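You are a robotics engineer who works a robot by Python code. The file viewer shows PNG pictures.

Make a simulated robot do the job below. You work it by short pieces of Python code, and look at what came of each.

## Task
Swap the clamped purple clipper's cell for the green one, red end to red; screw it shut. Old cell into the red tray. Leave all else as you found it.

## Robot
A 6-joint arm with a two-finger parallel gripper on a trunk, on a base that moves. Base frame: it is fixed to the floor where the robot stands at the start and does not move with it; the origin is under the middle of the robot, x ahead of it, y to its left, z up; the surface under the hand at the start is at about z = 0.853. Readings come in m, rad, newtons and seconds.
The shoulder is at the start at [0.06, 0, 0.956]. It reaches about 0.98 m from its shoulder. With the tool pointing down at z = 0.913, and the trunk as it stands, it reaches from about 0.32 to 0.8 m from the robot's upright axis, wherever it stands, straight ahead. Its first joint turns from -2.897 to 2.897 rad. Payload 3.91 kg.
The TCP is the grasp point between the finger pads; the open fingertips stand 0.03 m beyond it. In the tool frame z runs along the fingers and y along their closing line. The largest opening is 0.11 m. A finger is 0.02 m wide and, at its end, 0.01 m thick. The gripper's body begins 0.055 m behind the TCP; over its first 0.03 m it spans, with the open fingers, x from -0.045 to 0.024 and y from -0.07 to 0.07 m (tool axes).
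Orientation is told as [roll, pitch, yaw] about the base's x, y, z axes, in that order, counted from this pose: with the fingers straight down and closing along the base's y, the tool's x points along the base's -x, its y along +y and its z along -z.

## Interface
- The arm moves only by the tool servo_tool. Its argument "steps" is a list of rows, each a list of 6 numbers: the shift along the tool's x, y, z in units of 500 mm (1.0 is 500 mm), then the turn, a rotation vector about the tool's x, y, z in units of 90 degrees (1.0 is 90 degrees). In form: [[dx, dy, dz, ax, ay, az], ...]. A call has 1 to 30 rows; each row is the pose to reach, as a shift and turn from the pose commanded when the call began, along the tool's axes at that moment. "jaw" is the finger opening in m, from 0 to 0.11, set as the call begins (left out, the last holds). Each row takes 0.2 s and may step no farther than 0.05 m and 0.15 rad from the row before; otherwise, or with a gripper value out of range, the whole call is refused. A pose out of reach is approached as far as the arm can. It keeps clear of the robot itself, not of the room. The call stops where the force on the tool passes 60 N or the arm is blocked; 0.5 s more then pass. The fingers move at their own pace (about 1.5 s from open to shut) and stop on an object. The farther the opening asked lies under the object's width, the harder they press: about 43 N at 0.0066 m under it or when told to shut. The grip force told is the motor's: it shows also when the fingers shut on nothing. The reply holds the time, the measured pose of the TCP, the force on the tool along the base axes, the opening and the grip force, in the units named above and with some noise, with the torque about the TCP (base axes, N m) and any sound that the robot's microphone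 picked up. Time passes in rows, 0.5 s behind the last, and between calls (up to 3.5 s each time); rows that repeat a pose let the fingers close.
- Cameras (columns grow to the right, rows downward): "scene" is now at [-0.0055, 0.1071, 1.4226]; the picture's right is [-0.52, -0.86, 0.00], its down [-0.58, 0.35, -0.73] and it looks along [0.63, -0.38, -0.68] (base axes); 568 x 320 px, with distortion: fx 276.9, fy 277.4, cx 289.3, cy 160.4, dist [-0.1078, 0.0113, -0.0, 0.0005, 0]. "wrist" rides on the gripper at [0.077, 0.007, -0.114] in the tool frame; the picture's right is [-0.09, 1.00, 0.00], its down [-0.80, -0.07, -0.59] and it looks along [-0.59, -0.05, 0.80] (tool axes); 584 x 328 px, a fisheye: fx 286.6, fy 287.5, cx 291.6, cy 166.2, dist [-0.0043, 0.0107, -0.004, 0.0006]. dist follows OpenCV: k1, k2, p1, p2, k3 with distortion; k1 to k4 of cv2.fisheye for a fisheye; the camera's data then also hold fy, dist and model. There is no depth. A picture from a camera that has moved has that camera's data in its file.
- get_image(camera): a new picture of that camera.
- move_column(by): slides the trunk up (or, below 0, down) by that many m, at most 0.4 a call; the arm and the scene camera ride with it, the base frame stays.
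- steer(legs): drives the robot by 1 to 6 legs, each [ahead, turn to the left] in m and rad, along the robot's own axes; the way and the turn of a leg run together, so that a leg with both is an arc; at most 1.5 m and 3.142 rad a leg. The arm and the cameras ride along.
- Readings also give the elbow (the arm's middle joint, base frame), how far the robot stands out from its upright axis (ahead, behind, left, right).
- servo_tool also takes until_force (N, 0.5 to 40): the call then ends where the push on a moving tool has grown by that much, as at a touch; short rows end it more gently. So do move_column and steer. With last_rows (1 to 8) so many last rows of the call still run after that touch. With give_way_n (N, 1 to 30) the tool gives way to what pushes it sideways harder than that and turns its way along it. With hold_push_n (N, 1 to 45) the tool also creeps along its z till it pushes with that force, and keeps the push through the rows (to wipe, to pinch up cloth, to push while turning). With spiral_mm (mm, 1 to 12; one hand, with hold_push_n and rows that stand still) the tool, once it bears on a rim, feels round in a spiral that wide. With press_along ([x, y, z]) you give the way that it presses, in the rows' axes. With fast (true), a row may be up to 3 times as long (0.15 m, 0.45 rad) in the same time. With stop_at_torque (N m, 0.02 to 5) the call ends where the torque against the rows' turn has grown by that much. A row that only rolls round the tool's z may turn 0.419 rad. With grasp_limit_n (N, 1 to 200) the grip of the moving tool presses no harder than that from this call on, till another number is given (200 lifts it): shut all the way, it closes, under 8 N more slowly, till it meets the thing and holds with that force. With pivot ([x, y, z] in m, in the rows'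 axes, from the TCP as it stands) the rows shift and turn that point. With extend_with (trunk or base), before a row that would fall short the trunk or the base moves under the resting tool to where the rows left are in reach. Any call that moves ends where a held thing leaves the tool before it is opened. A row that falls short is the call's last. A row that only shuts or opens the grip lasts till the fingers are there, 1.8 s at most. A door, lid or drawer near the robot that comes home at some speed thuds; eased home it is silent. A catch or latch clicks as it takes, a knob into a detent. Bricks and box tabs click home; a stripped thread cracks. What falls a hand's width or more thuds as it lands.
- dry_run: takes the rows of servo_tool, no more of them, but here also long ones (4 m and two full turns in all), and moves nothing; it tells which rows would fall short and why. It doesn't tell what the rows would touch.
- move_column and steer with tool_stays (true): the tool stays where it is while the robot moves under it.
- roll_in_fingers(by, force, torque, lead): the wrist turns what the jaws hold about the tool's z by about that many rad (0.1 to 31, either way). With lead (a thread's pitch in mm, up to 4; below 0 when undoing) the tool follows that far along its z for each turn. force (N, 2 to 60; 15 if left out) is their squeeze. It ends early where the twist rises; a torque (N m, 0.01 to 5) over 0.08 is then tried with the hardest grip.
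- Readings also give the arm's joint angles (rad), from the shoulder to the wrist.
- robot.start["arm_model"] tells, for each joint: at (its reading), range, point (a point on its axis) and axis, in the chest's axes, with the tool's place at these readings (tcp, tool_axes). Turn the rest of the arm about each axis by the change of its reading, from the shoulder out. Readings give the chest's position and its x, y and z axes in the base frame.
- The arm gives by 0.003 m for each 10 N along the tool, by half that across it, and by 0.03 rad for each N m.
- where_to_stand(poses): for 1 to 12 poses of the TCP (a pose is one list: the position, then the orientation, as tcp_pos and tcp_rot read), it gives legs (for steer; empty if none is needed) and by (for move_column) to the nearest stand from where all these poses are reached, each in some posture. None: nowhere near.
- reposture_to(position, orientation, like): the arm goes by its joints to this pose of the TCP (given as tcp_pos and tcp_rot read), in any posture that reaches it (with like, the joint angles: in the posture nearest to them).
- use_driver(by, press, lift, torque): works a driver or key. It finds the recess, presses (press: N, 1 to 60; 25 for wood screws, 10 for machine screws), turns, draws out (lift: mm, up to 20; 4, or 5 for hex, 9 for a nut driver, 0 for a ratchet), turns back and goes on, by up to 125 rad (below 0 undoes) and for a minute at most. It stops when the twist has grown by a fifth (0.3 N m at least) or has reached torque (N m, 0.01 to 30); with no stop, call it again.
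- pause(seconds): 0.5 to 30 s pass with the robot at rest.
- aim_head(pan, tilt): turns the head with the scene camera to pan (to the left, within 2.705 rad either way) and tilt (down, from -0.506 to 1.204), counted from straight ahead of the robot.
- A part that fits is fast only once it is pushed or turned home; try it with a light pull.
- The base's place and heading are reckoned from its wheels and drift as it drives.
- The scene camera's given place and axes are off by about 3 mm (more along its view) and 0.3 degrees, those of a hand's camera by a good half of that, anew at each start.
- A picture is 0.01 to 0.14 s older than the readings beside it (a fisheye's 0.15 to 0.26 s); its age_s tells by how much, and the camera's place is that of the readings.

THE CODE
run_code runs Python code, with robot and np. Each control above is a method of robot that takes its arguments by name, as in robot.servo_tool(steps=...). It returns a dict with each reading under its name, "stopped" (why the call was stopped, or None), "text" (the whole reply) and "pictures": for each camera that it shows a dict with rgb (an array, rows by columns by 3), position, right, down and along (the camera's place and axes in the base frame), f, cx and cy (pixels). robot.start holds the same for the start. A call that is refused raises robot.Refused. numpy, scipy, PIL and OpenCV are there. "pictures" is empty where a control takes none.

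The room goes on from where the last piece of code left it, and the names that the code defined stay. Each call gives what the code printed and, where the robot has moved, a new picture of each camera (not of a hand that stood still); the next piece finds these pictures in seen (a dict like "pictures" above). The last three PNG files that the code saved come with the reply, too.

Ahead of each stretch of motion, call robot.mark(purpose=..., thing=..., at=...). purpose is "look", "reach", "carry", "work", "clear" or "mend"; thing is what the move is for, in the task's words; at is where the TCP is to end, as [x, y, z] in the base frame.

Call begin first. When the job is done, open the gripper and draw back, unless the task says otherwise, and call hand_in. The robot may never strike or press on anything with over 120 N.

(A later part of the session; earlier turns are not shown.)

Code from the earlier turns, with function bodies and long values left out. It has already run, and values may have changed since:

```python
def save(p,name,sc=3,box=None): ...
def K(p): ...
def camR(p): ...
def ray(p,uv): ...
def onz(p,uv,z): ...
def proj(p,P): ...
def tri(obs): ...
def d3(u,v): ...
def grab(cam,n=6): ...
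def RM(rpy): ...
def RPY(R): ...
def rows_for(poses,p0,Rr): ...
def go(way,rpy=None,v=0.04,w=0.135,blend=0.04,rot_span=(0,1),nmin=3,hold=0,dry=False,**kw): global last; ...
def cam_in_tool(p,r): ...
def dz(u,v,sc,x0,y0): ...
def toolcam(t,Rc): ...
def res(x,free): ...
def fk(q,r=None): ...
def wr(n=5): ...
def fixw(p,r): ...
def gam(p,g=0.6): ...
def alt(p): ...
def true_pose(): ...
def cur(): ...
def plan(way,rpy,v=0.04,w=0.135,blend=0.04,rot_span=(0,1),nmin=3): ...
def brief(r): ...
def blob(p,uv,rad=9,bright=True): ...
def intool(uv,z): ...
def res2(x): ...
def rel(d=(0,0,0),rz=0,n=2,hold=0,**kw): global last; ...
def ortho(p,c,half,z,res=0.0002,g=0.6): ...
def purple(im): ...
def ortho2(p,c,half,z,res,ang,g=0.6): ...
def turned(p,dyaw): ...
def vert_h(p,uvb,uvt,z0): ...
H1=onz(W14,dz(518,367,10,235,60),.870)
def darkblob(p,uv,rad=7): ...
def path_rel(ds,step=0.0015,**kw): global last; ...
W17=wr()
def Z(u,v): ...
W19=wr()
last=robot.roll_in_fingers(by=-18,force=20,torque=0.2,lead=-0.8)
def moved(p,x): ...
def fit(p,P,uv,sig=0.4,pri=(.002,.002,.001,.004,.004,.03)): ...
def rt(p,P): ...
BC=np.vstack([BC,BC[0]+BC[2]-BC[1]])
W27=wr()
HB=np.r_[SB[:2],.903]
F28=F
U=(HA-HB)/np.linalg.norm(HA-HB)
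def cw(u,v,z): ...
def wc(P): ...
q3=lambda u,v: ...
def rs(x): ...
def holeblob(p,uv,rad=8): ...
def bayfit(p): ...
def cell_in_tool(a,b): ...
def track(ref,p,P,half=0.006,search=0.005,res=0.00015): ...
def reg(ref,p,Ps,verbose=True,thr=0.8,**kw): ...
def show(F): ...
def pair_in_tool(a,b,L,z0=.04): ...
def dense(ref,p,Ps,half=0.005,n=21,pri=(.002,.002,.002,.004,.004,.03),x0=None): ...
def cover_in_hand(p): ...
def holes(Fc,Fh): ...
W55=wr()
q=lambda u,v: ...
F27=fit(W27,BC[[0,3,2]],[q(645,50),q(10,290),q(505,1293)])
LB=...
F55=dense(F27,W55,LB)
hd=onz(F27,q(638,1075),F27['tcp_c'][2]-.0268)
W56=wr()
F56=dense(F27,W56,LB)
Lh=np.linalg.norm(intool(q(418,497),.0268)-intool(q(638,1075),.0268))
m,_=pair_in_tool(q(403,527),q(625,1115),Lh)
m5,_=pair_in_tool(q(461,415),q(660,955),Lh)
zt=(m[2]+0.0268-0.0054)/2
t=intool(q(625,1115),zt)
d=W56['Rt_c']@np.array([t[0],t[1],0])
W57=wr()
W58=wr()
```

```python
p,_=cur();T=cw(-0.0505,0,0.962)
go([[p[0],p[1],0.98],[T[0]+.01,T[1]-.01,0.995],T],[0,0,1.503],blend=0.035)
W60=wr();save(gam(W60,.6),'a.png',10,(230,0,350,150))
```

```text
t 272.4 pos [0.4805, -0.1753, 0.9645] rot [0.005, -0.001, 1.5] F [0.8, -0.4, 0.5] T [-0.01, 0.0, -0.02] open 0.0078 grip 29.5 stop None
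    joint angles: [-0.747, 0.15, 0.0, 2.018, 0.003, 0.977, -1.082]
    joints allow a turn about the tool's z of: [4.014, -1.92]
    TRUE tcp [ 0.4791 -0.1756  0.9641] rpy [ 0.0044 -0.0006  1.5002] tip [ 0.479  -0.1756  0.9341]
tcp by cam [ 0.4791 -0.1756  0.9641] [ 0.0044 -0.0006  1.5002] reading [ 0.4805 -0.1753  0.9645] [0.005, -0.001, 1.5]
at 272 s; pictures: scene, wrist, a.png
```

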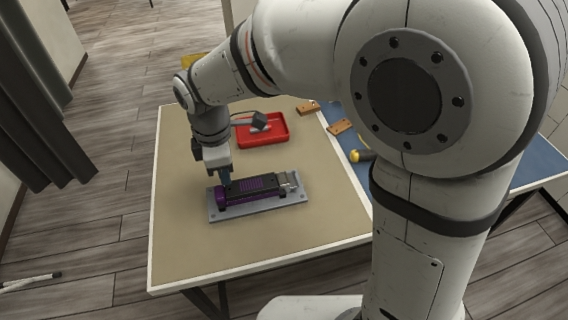

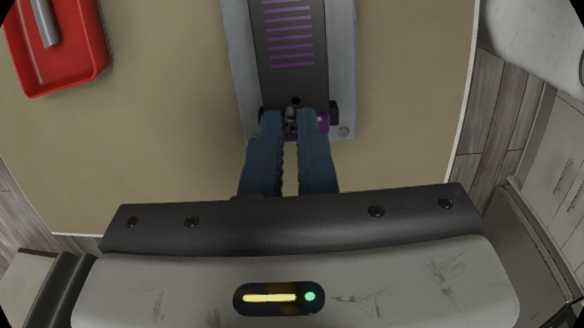

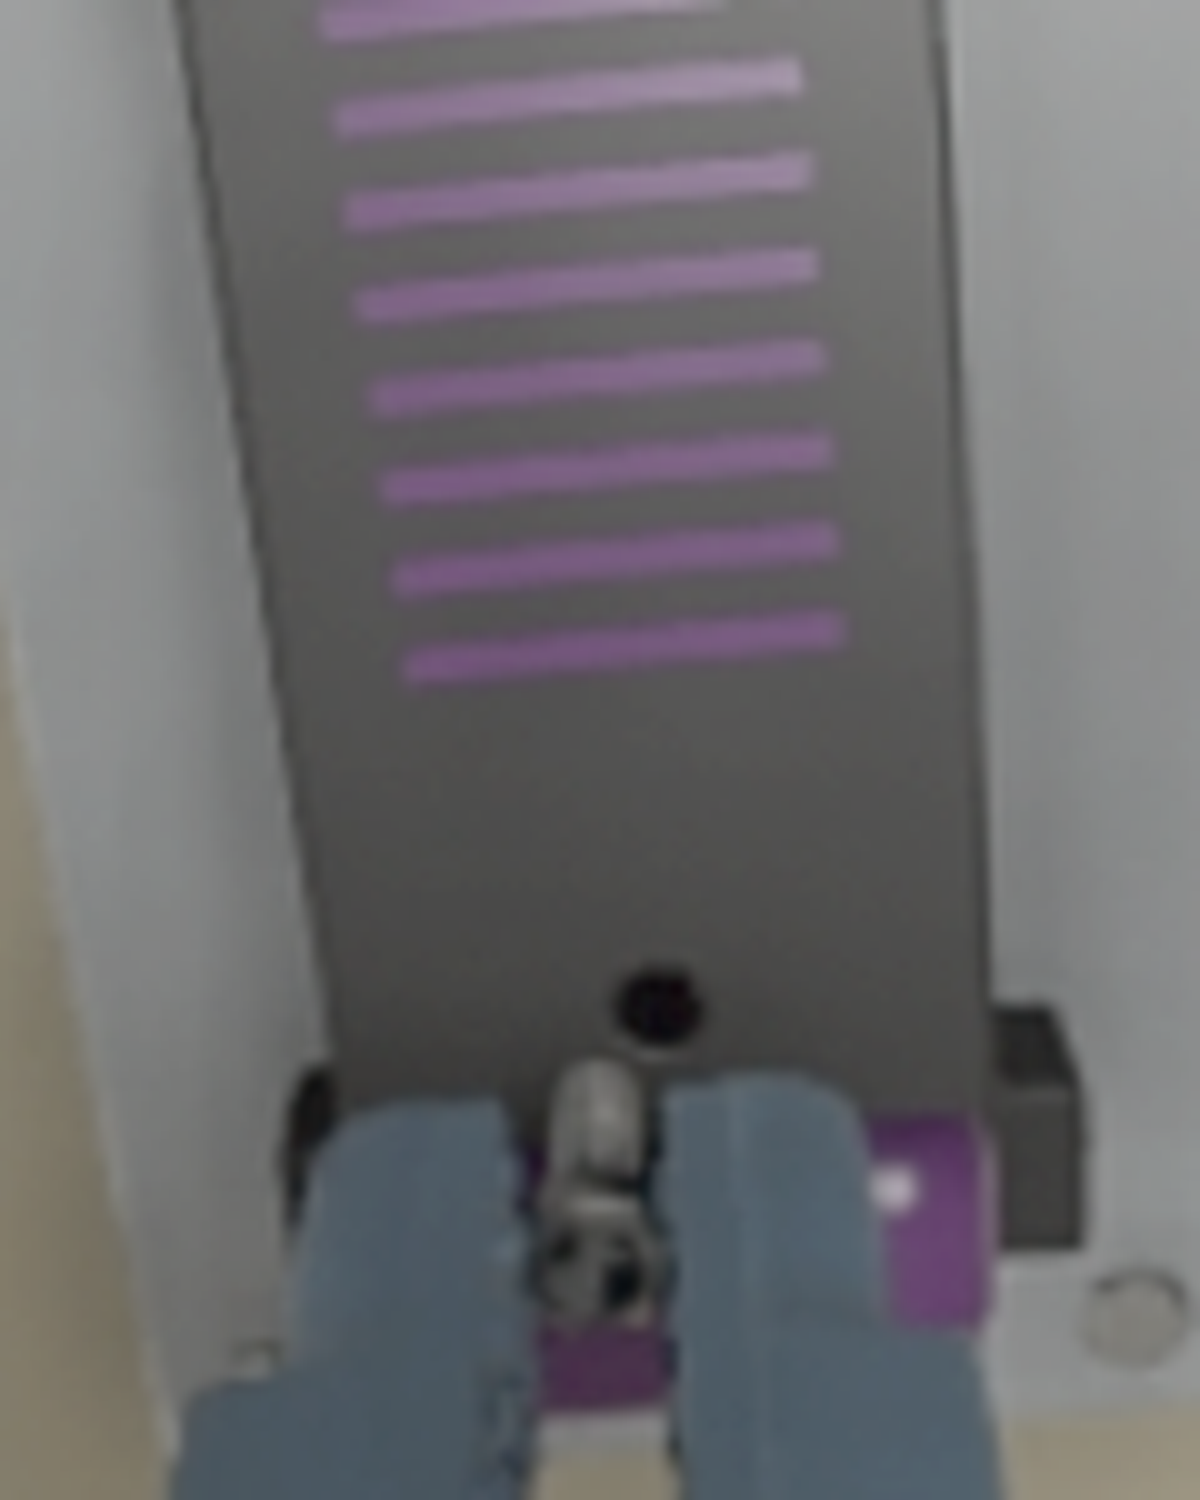

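```python
q=lambda u,v:dz(u,v,10,230,0)
LS=[cw(u,v,.903) for u in (.008,-.008,-.023) for v in (-.013,.013)]+[cw(u,v,.903) for u in (0,-.035) for v in (-.0226,.0226)]
PRI=(.003,.003,.001,.002,.002,.03)
g=fit(W60,[HB],[q(659,1007)],pri=PRI)
F60=dense(F28,W60,LS,half=.004,pri=PRI,x0=np.r_[g['tcp_c']-W60['tcp_c'],0,0,0])
h=rt(F60,HB);print(h,intool(q(659,1007),h[2]))
tip2=intool(q(596,1057),.0498)-[.0026,0,0];print('tip',tip2,'head',intool(q(594,1272),.0268))
h=intool(q(659,1007),h[2]);d=F60['Rt_c']@(h-tip2);print(d)
rel((d[0]*.9,d[1]*.9,d[2]+.004),n=3)
W61=wr();save(gam(W61,.6),'a.png',10,(230,0,350,150))
F61=dense(F28,W61,LS,half=.004,pri=PRI);print(rt(F61,HB)-tip2)
```

```text
fit [ 0.0015  0.0006  0.      0.     -0.     -0.0002] res px [-0.01  0.01]
dense [ 0.0013 -0.0011  0.003   0.0026  0.0004 -0.0007] ncc [0.982 0.929 0.99  0.969 0.971 0.934 0.978 0.976 0.994 0.991]
[-0.0004  0.0039  0.0641] [-0.0001  0.0039  0.0641]
tip [0.0004 0.     0.0498] head [ 0.     -0.0002  0.0268]
[-0.0039  0.0008 -0.0143]
t 273.4 pos [0.476, -0.1747, 0.9529] rot [0.005, -0.003, 1.5] F [-1.0, -0.1, -0.4] T [-0.05, 0.03, 0.03] open 0.0078 grip 29.2 stop None
    joint angles: [-0.749, 0.155, 0.0, 2.044, 0.005, 0.948, -1.08]
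    joints allow a turn about the tool's z of: [4.014, -1.92]
    TRUE tcp [ 0.4741 -0.1763  0.9529] rpy [ 0.006  -0.0007  1.5012] tip [ 0.4739 -0.1763  0.9229]
tcp by cam [ 0.4741 -0.1763  0.9529] [ 0.006  -0.0007  1.5012] reading [ 0.476  -0.1747  0.9529] [0.005, -0.003, 1.5]
dense [0.0016 0.0005 0.0019 0.0032 0.0006 0.0001] ncc [0.991 0.93  0.983 0.956 0.973 0.92  0.986 0.968 0.997 0.994]
[-0.0003 -0.001   0.002 ]
at 273 s; pictures: scene, wrist, a.png
```

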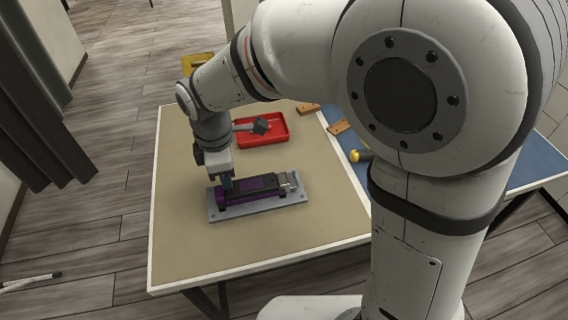

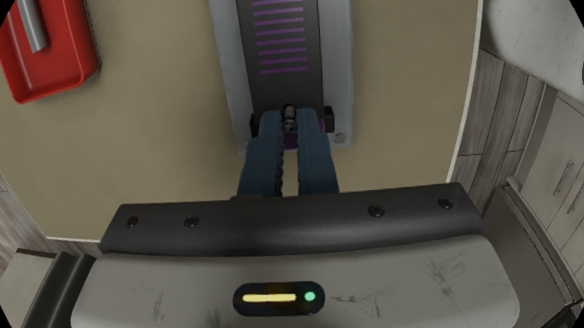

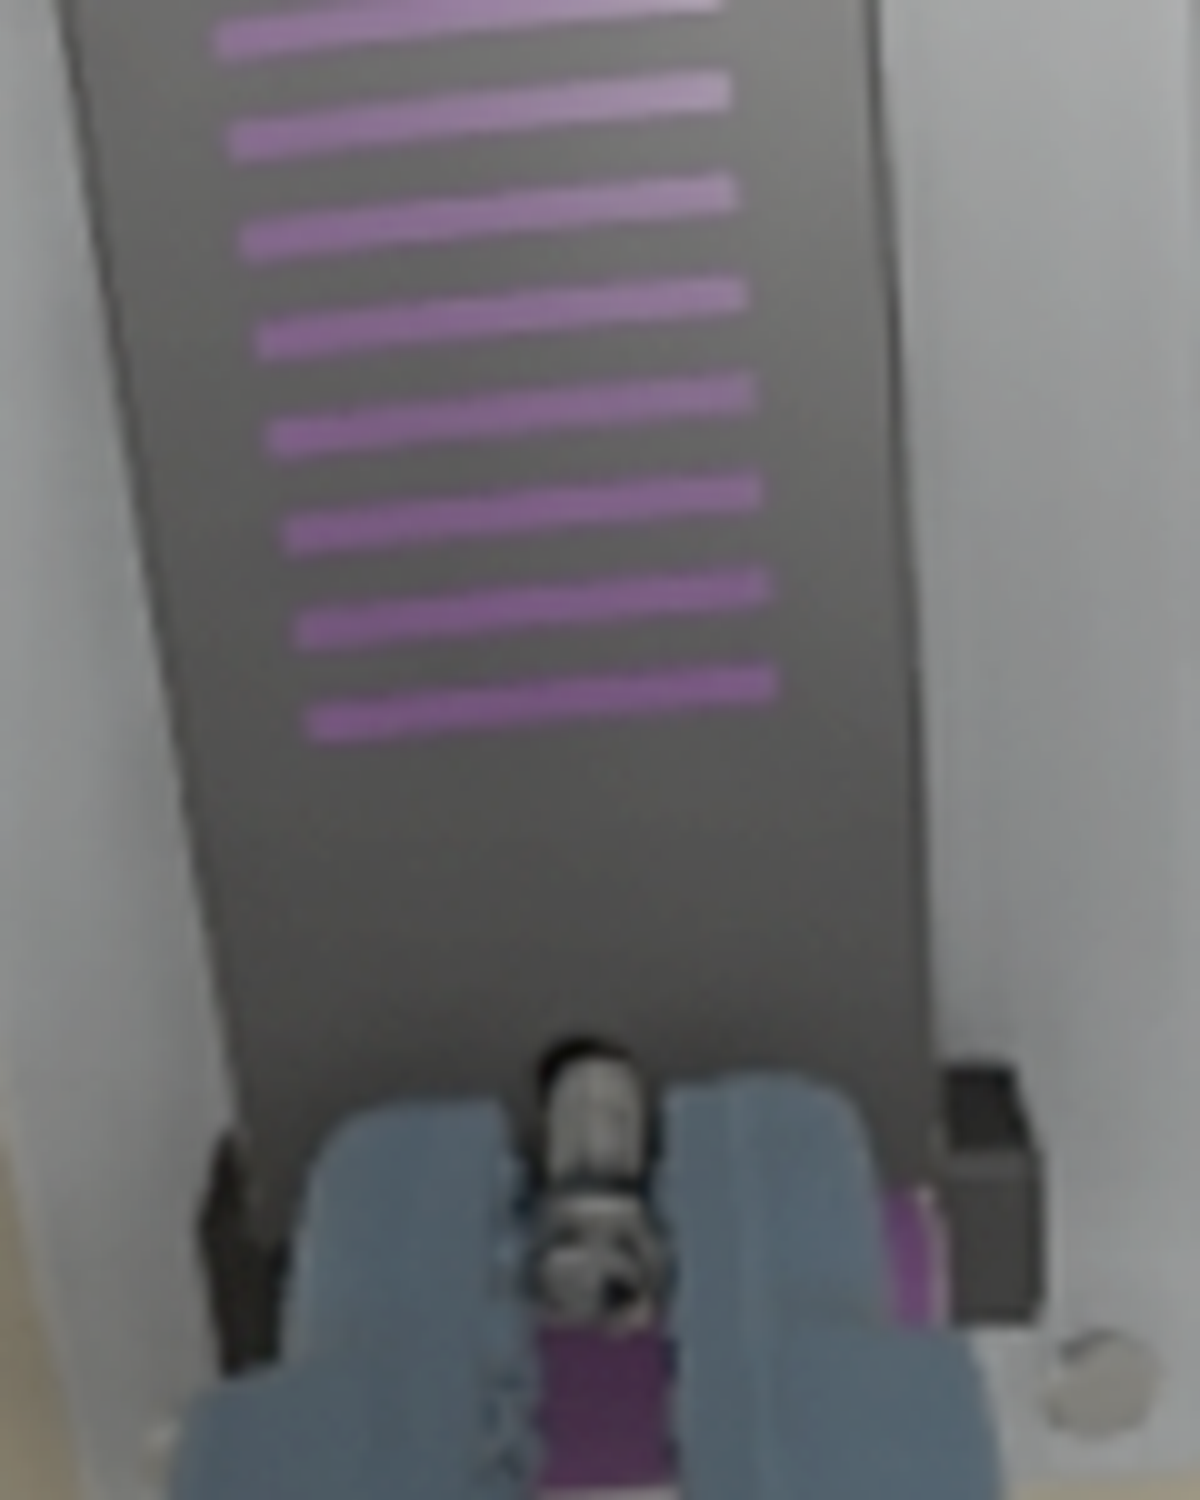

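```python
path_rel([(.0006,0,-.0006),(.0006,0,-.022)],step=.0015,until_force=2.5)
W62=wr();save(gam(W62,.6),'a.png',10,(230,0,350,150))
F62=dense(F28,W62,LS,half=.004,pri=PRI);print(rt(F62,HB)-tip2);show(F62)
```

```text
t 276.9 pos [0.4787, -0.175, 0.9357] rot [0.005, -0.003, 1.5] F [-0.6, -0.5, 1.0] T [-0.01, -0.01, -0.02] open 0.0078 grip 30.0 stop stopped in row 15: the force on the tool changed by as much as was asked; the commanded pose now lies on the row's line, as far along as the tool got
    joint angles: [-0.749, 0.182, 0.0, 2.065, 0.005, 0.901, -1.08]
    joints allow a turn about the tool's z of: [4.014, -1.92]
    stopped in row 15: the force on the tool changed by as much as was asked; the commanded pose now lies on the row's line, as far along as the tool got
    TRUE tcp [ 0.4761 -0.1754  0.9352] rpy [ 0.0051 -0.0028  1.5008] tip [ 0.476  -0.1753  0.9052]
tcp by cam [ 0.4761 -0.1754  0.9352] [ 0.0051 -0.0028  1.5008] reading [ 0.4787 -0.175   0.9357] [0.005, -0.003, 1.5]
dense [ 0.0005  0.0006  0.001   0.003   0.0003 -0.0029] ncc [0.989 0.927 0.977 0.941 0.967 0.906 0.986 0.963 0.994 0.991]
[ 0.0008  0.     -0.0166]
tcp in clipper [-0.0515 -0.0002  0.9362] tip [-0.0517 -0.0001  0.9062] yaw err 0.0035993202619829484 rpy [ 0.0056 -0.0058  1.4979]
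at 277 s; pictures: scene, wrist, a.png
```

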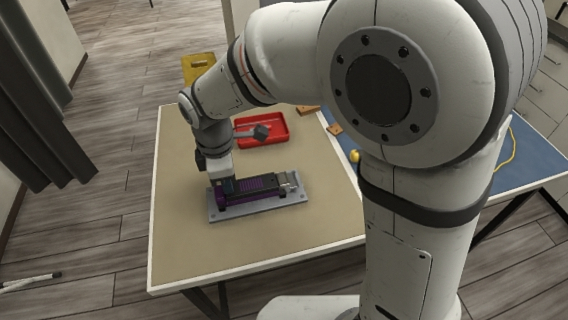

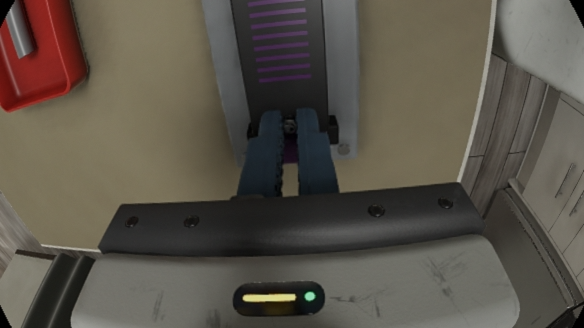

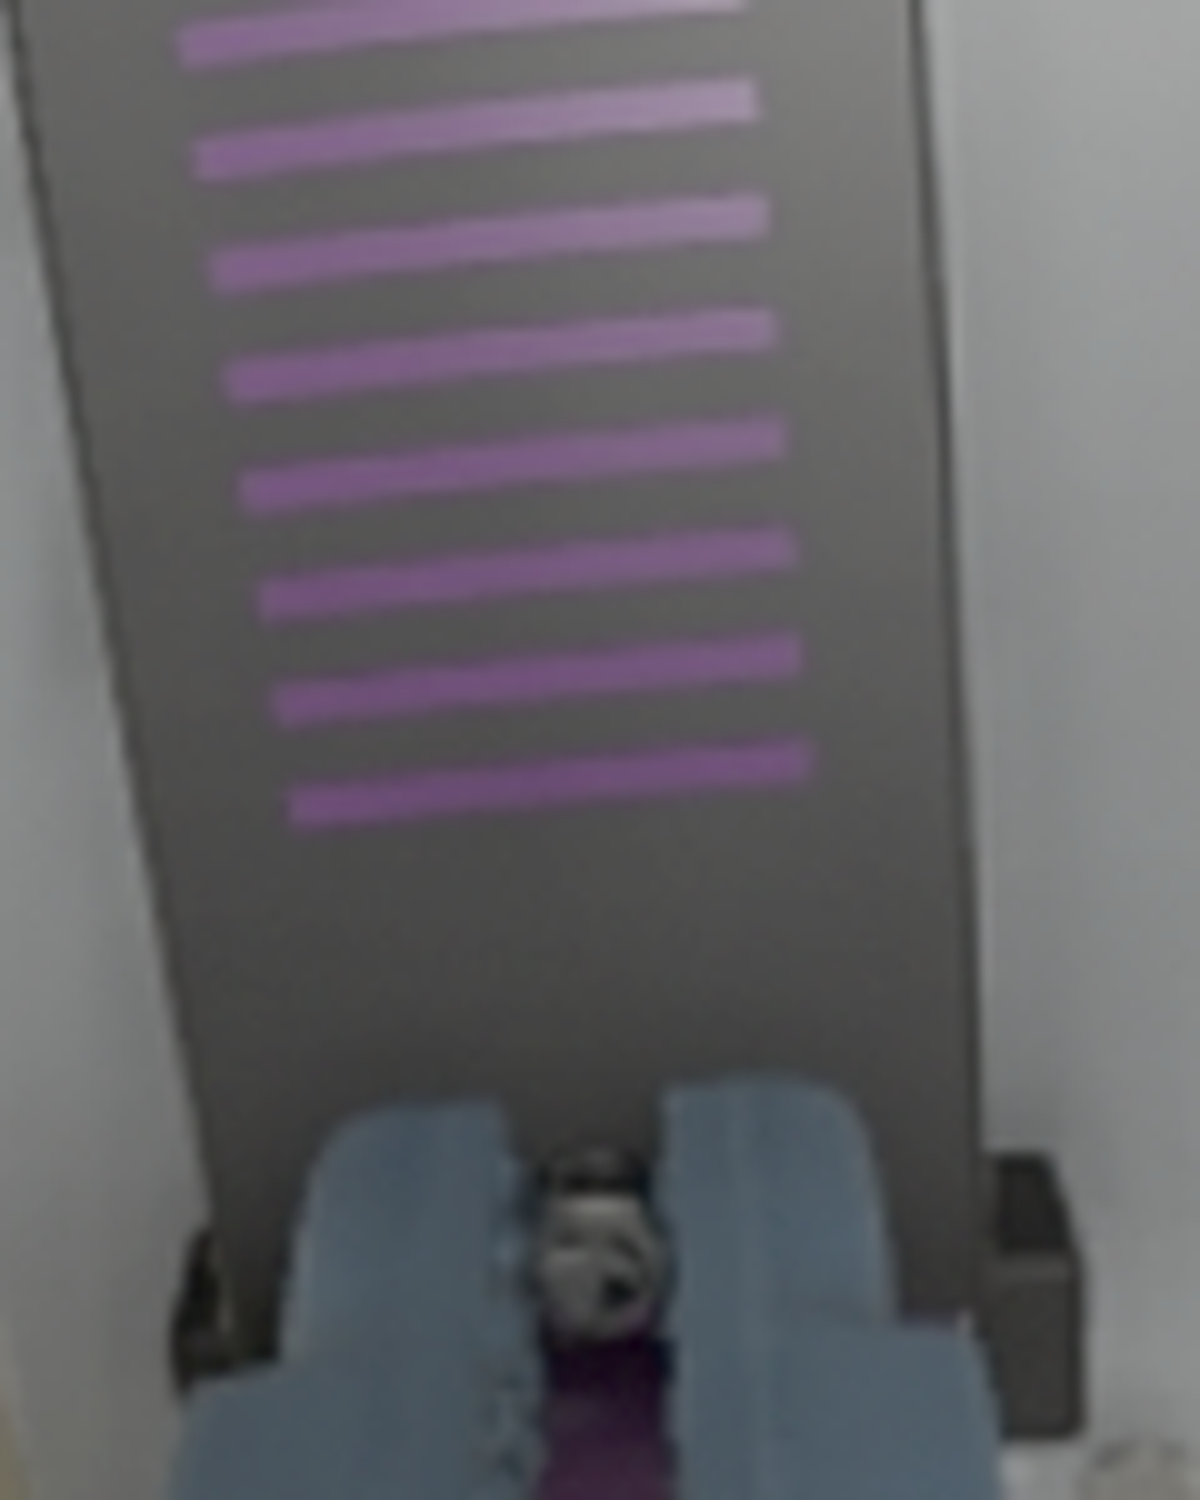

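```python
robot.mark(purpose="work",thing="second screw: screw the cover shut",at=[HB[0],HB[1],0.9335])
d=0.0005*U
rel((d[0],d[1],0),rz=3.6,n=10,hold_push_n=4,stop_at_torque=0.15)
W63=wr();save(gam(W63,.6),'a.png',3)
rel((0,0,0.003),n=2,hold=3)
```

```text
t 279.5 pos [0.4765, -0.1771, 0.9353] rot [-0.001, 0.002, -2.106] F [-1.2, -3.1, 2.9] T [-0.05, 0.01, 0.0] open 0.0078 grip 30.0 stop None
    joint angles: [-0.747, 0.178, 0.0, 2.07, 0.002, 0.894, 2.527]
    joints allow a turn about the tool's z of: [0.349, -5.411]
    TRUE tcp [ 0.475  -0.1777  0.9359] rpy [-0.0019  0.0007 -2.1082] tip [ 0.475  -0.1776  0.9059]
tcp by cam [ 0.475  -0.1777  0.9359] [-0.0019  0.0007 -2.1082] reading [ 0.4765 -0.1771  0.9353] [-0.001, 0.002, -2.106]
t 280.6 pos [0.4766, -0.177, 0.9353] rot [-0.004, -0.002, -2.105] F [-0.8, -3.3, -4.3] T [-0.07, 0.02, -0.02] open 0.0078 grip 29.7 stop None
    mean force: [-0.7, -2.46, -4.35]
    joint angles: [-0.747, 0.178, 0.0, 2.07, 0.002, 0.897, 2.527]
    joints allow a turn about the tool's z of: [0.349, -5.411]
    TRUE tcp [ 0.4759 -0.1757  0.9344] rpy [-0.003  -0.0005 -2.1048] tip [ 0.4758 -0.1757  0.9044]
at 281 s; pictures: scene, wrist, a.png
```

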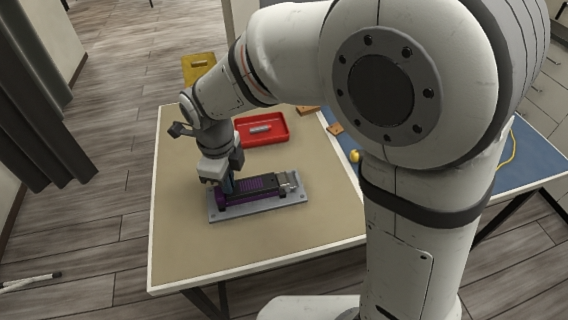

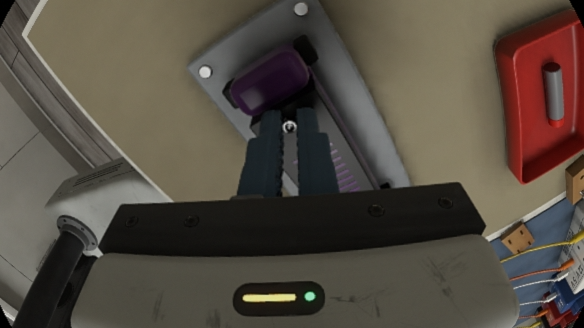

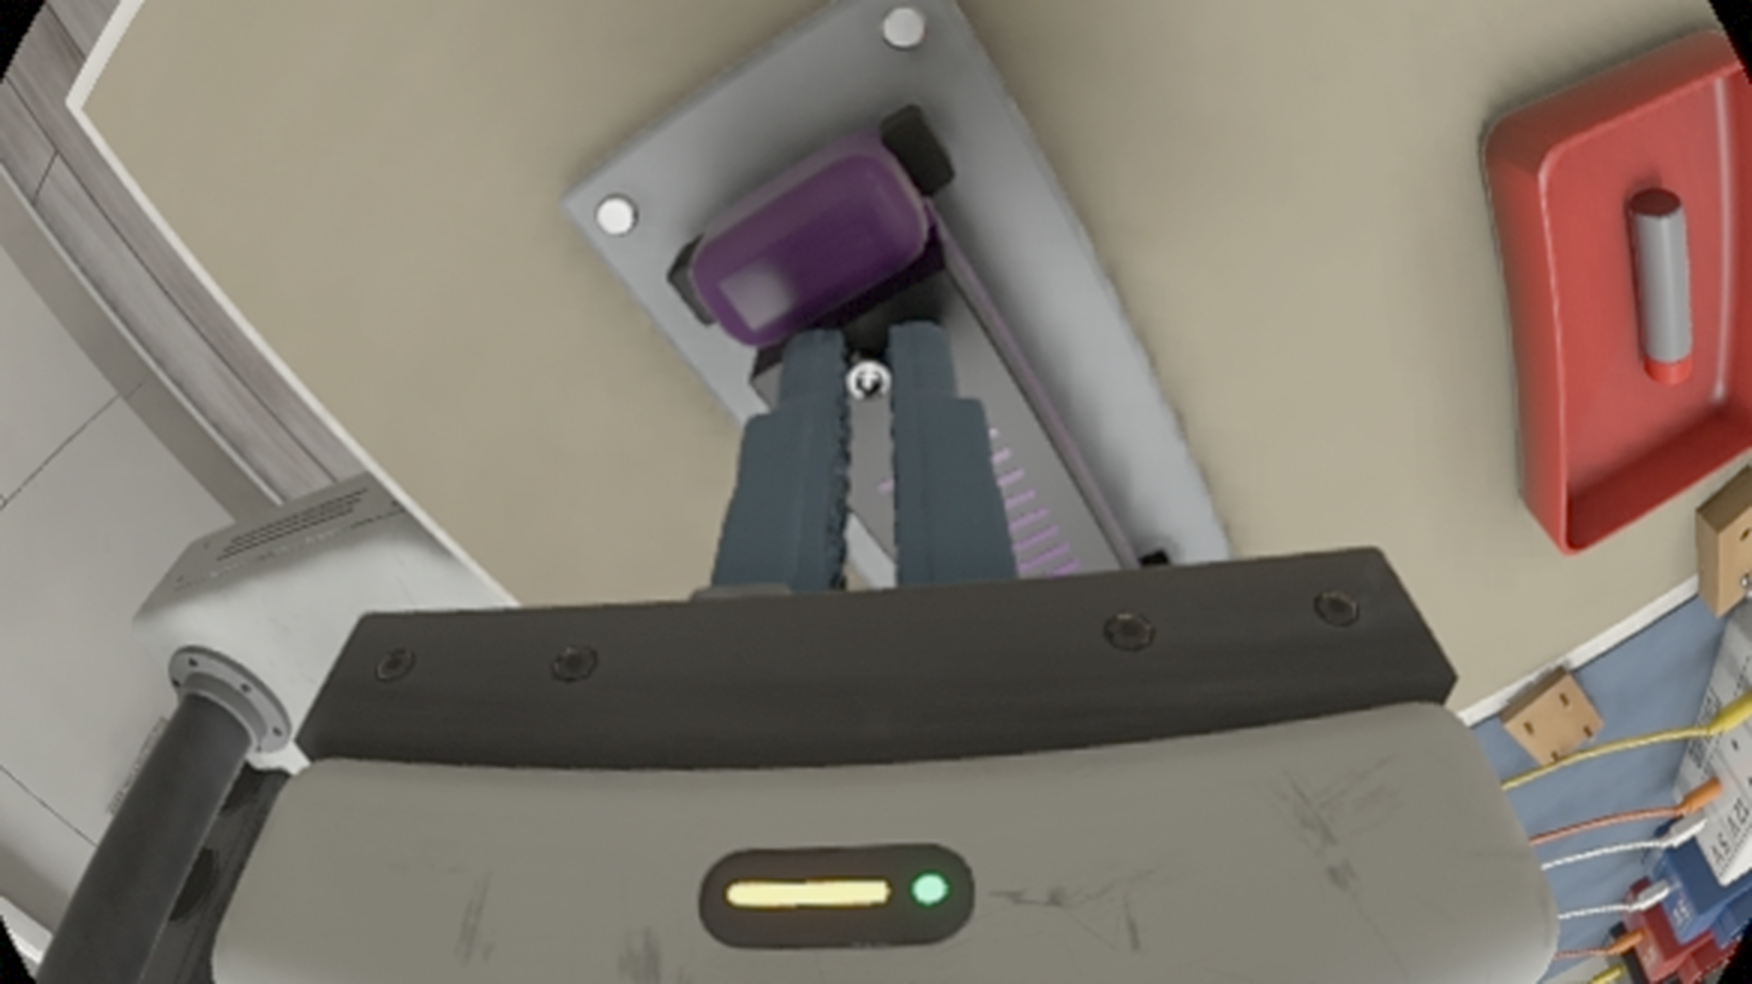

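```python
last=robot.roll_in_fingers(by=31,force=20,torque=0.15,lead=0.7);brief(last)
W64=wr();save(gam(W64,.6),'a.png',14,(255,80,335,160))
```

```text
t 348.9 pos [0.4773, -0.176, 0.932] rot [0.0, -0.001, -1.035] F [0.0, 1.2, 0.8] T [-0.02, -0.02, 0.04] open 0.0148 grip 0.1 stop None
    mean force: [-0.19, -0.12, 0.41]
    joint angles: [-0.749, 0.182, 0.0, 2.072, 0.0, 0.888, 1.457]
    fingers rolled: 20.909
    strokes: 13
    TRUE tcp [ 0.4746 -0.1761  0.9327] rpy [-0.0005 -0.001  -1.0345] tip [ 0.4746 -0.1761  0.9027]
tcp by cam [ 0.4746 -0.1761  0.9327] [-0.0005 -0.001  -1.0345] reading [ 0.4773 -0.176   0.932 ] [0.0, -0.001, -1.035]
at 349 s; pictures: scene, wrist, a.png
```

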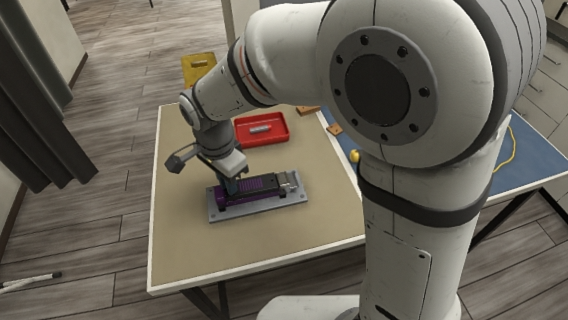

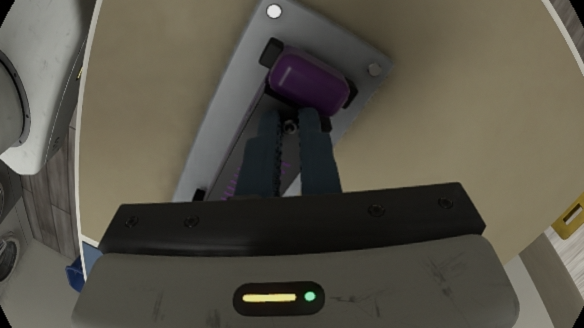

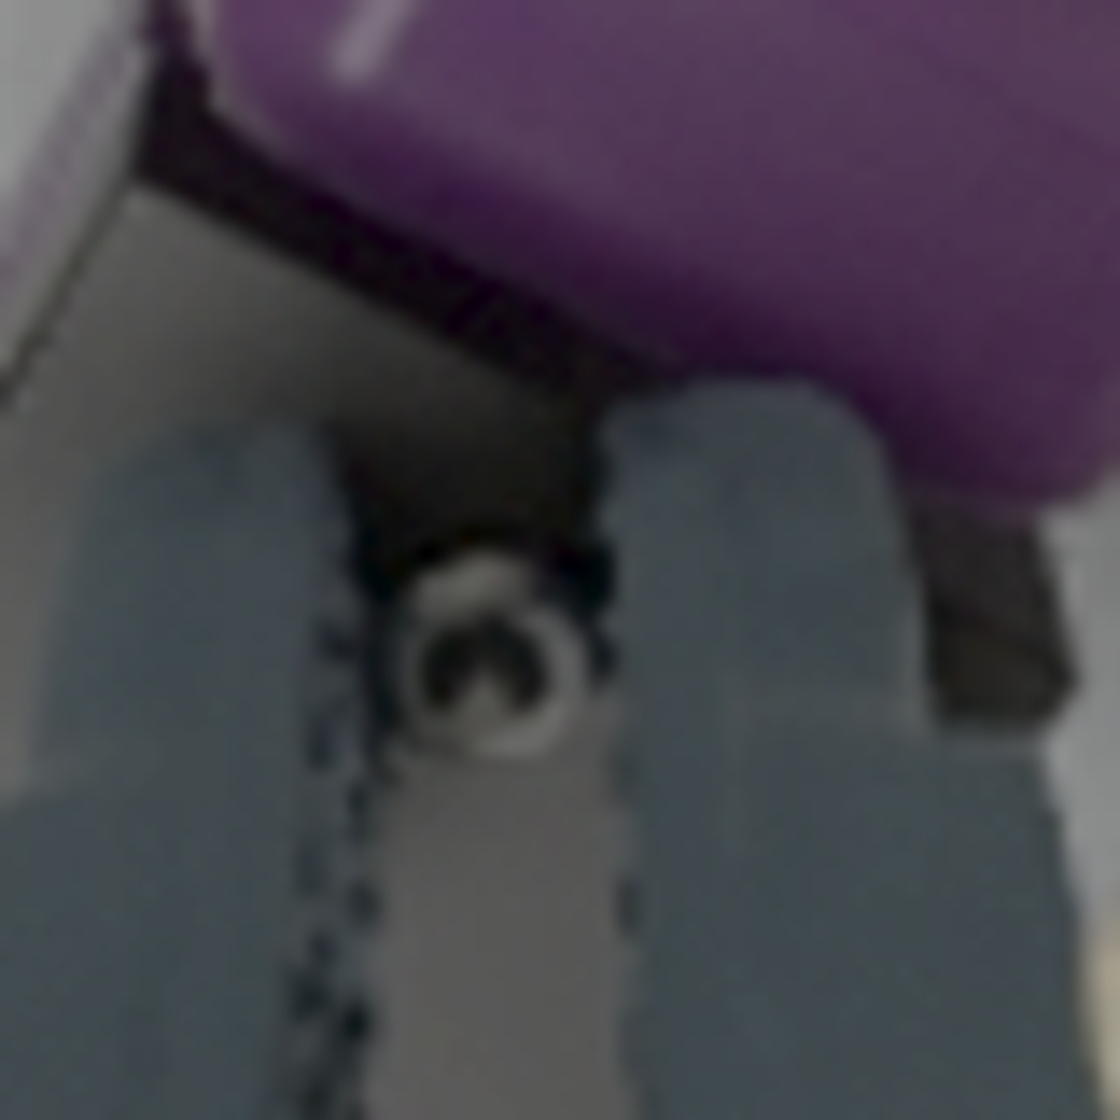

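```python
rel((0,0,0.0009),n=1)
last=robot.roll_in_fingers(by=15,force=20,torque=0.15,lead=0.2);brief(last)
W65=wr();save(gam(W65,.6),'a.png',14,(255,80,335,160))
```

```text
t 349.2 pos [0.4773, -0.176, 0.932] rot [0.0, -0.001, -1.035] F [0.2, 0.7, 1.2] T [0.02, -0.01, 0.01] open 0.0148 grip 0.1 stop None
    joint angles: [-0.749, 0.182, 0.0, 2.072, 0.0, 0.888, 1.457]
    joints allow a turn about the tool's z of: [1.571, -4.363]
    TRUE tcp [ 0.4746 -0.1761  0.9327] rpy [-0.0004 -0.0011 -1.0343] tip [ 0.4746 -0.1761  0.9027]
t 359.1 pos [0.4772, -0.1757, 0.932] rot [0.001, 0.002, -1.455] F [0.1, 0.5, 1.6] T [0.0, -0.01, -0.01] open 0.0148 grip 0.1 stop the twist at the wrist rose to the torque asked for
    mean force: [0.02, 0.12, 0.79]
    joint angles: [-0.75, 0.182, 0.0, 2.072, 0.0, 0.888, 1.88]
    fingers rolled: 1.466
    strokes: 2
    stopped: the twist at the wrist rose to the torque asked for
    TRUE tcp [ 0.4756 -0.1762  0.9341] rpy [ 0.0012 -0.0007 -1.4551] tip [ 0.4756 -0.1762  0.9041]
tcp by cam [ 0.4756 -0.1762  0.9341] [ 0.0012 -0.0007 -1.4551] reading [ 0.4772 -0.1757  0.932 ] [0.001, 0.002, -1.455]
at 359 s; pictures: scene, wrist, a.png
```

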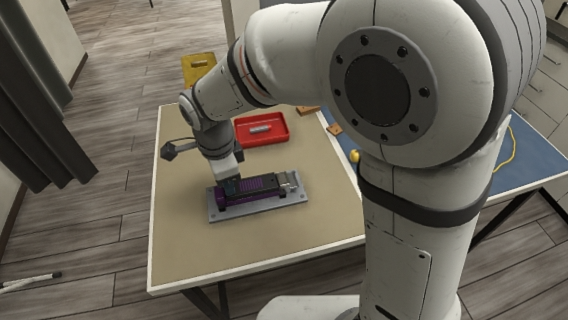

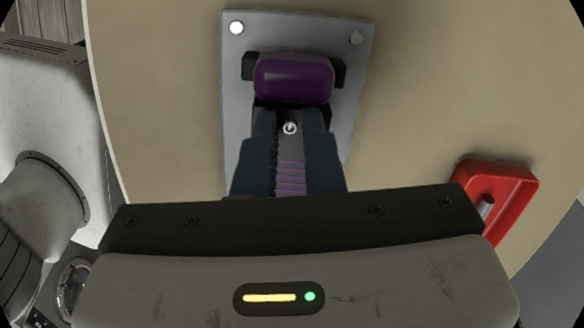

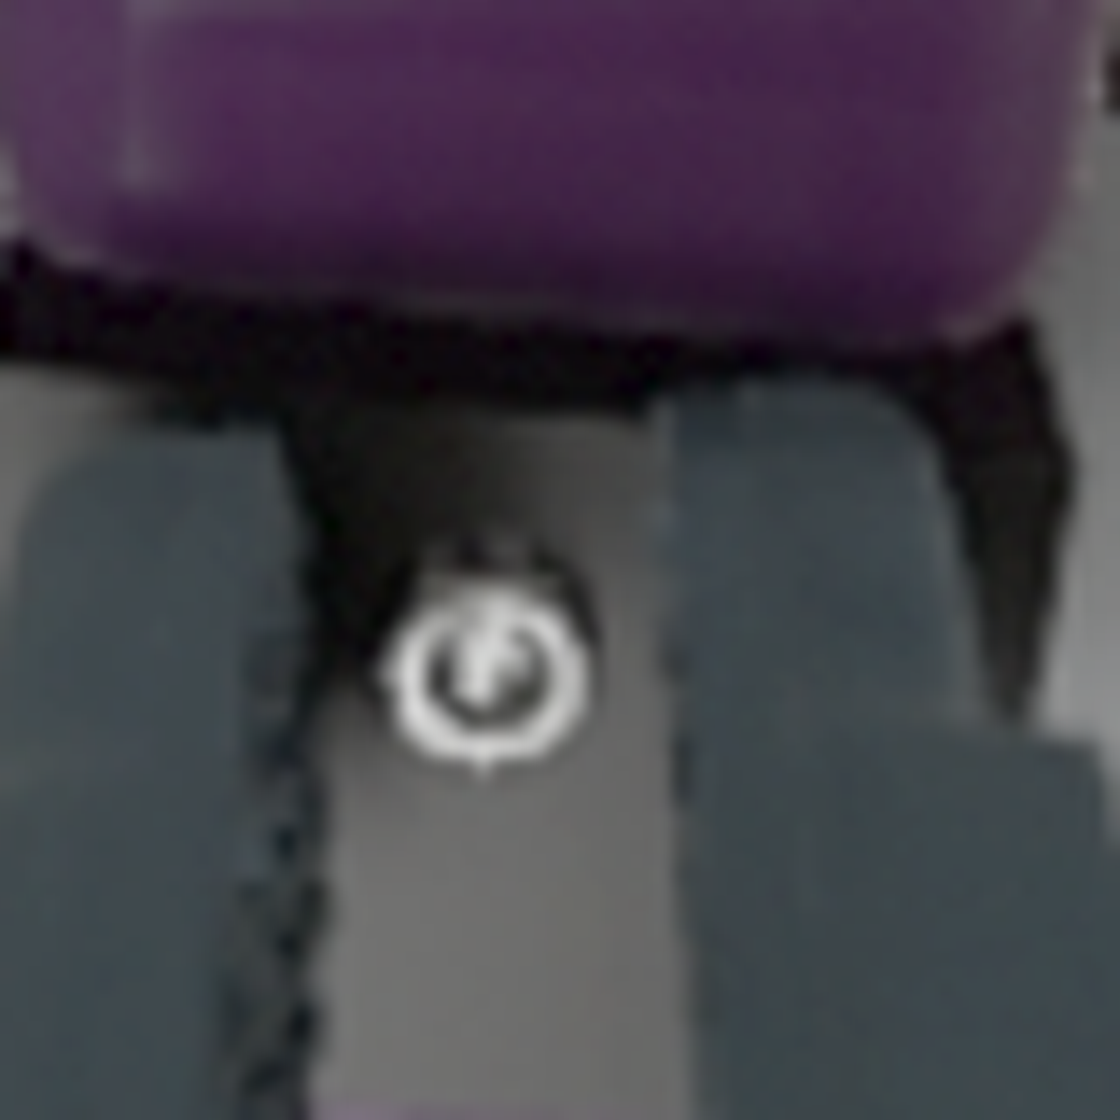

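```python
e=intool(Z(488,405),.03);print('edge',e,intool(Z(20,358),.03),intool(Z(640,415),.03))
for z in (.024,.025,.026,.027): print(z,intool(Z(488,677),z),intool(Z(488,766),z))
print('start B: edges',intool(Z(490,52),.03),intool(Z(510,1022),.03))
for z in (.024,.025,.026,.027): print(z,intool(Z(512,628),z),intool(Z(510,716),z))
print('start A: edges',intool(Z(470,45),.03),intool(Z(490,1025),.03))
for z in (.024,.025,.026,.027): print(z,intool(Z(468,720),z))
ims=[ortho2(p,HB,(0.03,0.018),0.903,0.00006,-.069) for p in (W19,W64,W65)]
save(np.hstack(ims),'a.png',1)
```

```text
edge [0.0099 0.0009 0.03  ] [ 0.0138 -0.0174  0.03  ] [0.0089 0.007  0.03  ]
0.024 [0.0008 0.0001 0.024 ] [-0.0033 -0.0002  0.024 ]
0.025 [0.0003 0.0001 0.025 ] [-0.0038 -0.0003  0.025 ]
0.026 [-0.0003  0.      0.026 ] [-0.0044 -0.0004  0.026 ]
0.027 [-0.0008 -0.      0.027 ] [-0.005  -0.0004  0.027 ]
start B: edges [0.0249 0.0024 0.03  ] [-0.0197 -0.0008  0.03  ]
0.024 [0.0029 0.0013 0.024 ] [-0.001   0.0009  0.024 ]
0.025 [0.0024 0.0012 0.025 ] [-0.0016  0.0008  0.025 ]
0.026 [0.0019 0.0012 0.026 ] [-0.0022  0.0008  0.026 ]
0.027 [0.0013 0.0011 0.027 ] [-0.0027  0.0007  0.027 ]
start A: edges [0.0252 0.0017 0.03  ] [-0.0198 -0.0017  0.03  ]
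0.024 [-0.0011 -0.0008  0.024 ]
0.025 [-0.0016 -0.0009  0.025 ]
0.026 [-0.0022 -0.001   0.026 ]
0.027 [-0.0028 -0.001   0.027 ]
at 359 s; pictures: a.png
```

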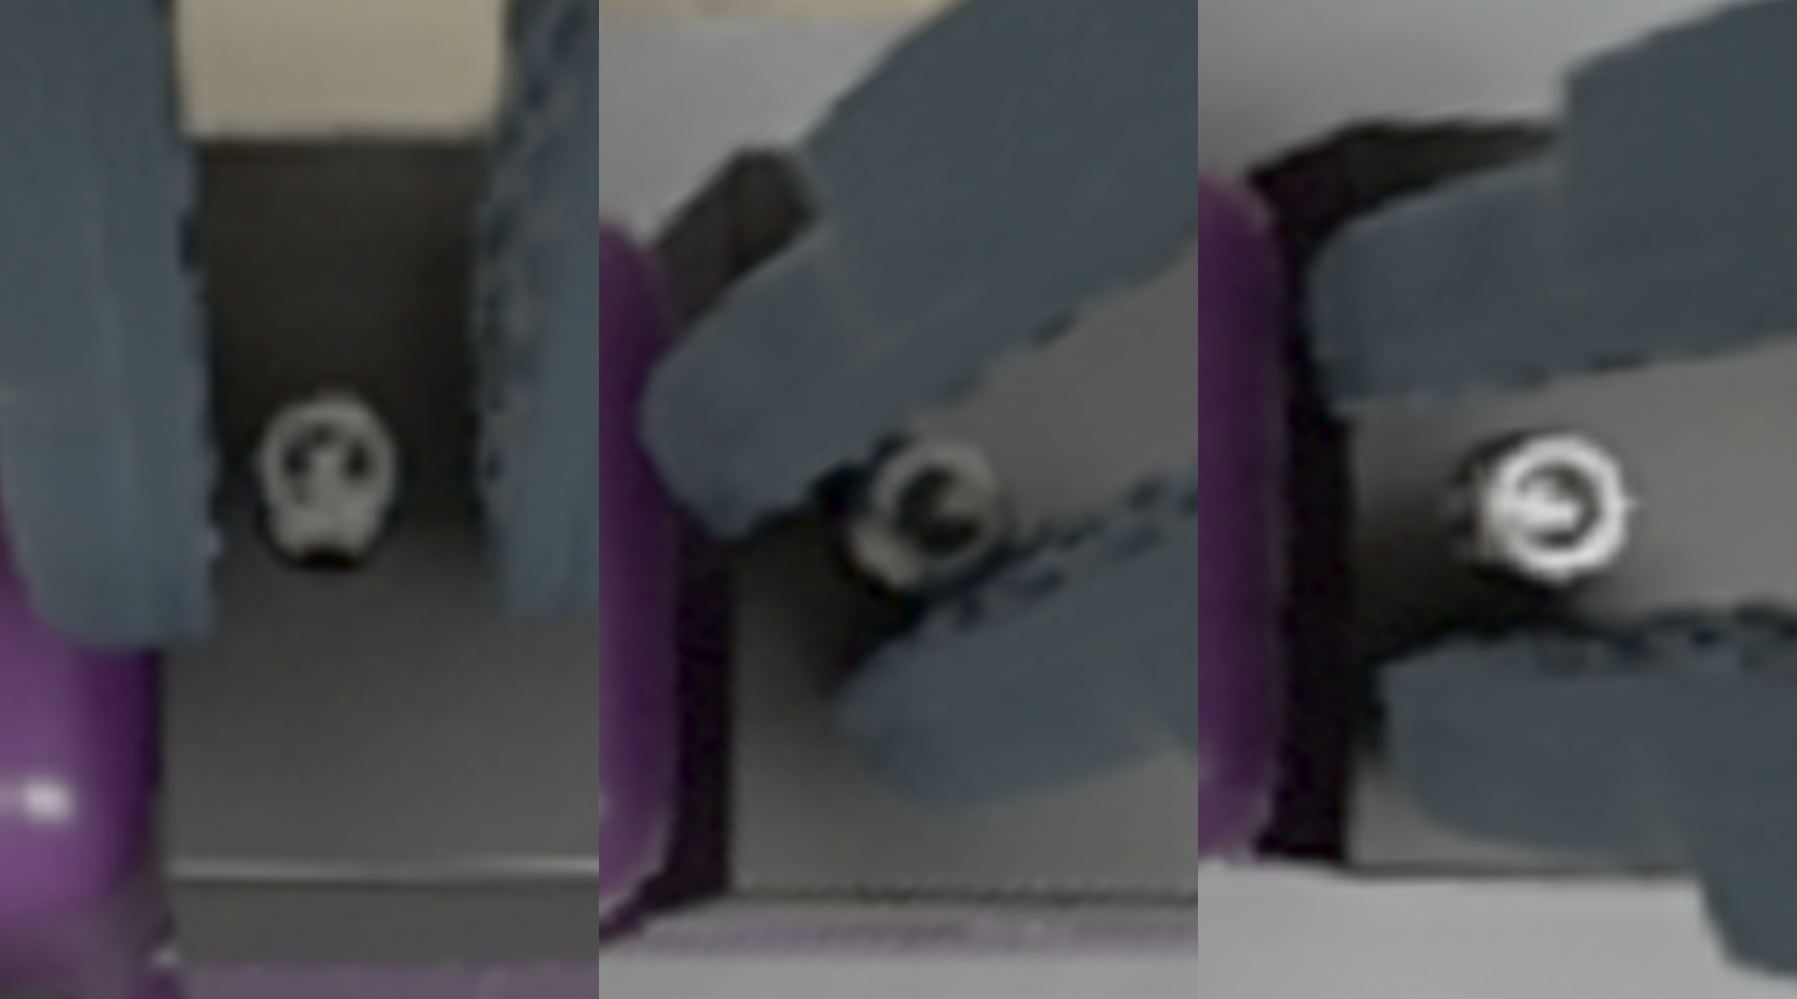

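```python
robot.mark(purpose="reach",thing="first screw in the block",at=[H1[0],H1[1],0.907])
p,_=cur()
go([[p[0],p[1],0.98],[H1[0]-.01,H1[1]+.01,0.968],[H1[0]-.001,H1[1]+.001,0.919]],[0,0,0.2],blend=0.04,jaw=0.018)
W66=wr();save(gam(W66,.7),'a.png',14,(255,65,385,150));save(gam(W17,.7),'b.png',14,(255,65,385,150))
```

```text
t 362.9 pos [0.7406, -0.4925, 0.9159] rot [-0.001, -0.002, 0.201] F [0.1, 0.6, 0.7] T [-0.02, 0.01, 0.01] open 0.0179 grip 0.1 stop None
    joint angles: [-0.106, 0.759, 0.0, 1.178, 0.0, 1.203, -0.417]
    joints allow a turn about the tool's z of: [3.316, -2.443]
    TRUE tcp [ 0.7387 -0.4926  0.9172] rpy [ 0.0001 -0.0004  0.2008] tip [ 0.7387 -0.4926  0.8872]
tcp by cam [ 0.7387 -0.4926  0.9172] [ 0.0001 -0.0004  0.2008] reading [ 0.7406 -0.4925  0.9159] [-0.001, -0.002, 0.201]
at 363 s; pictures: scene, wrist, a.png, b.png
```

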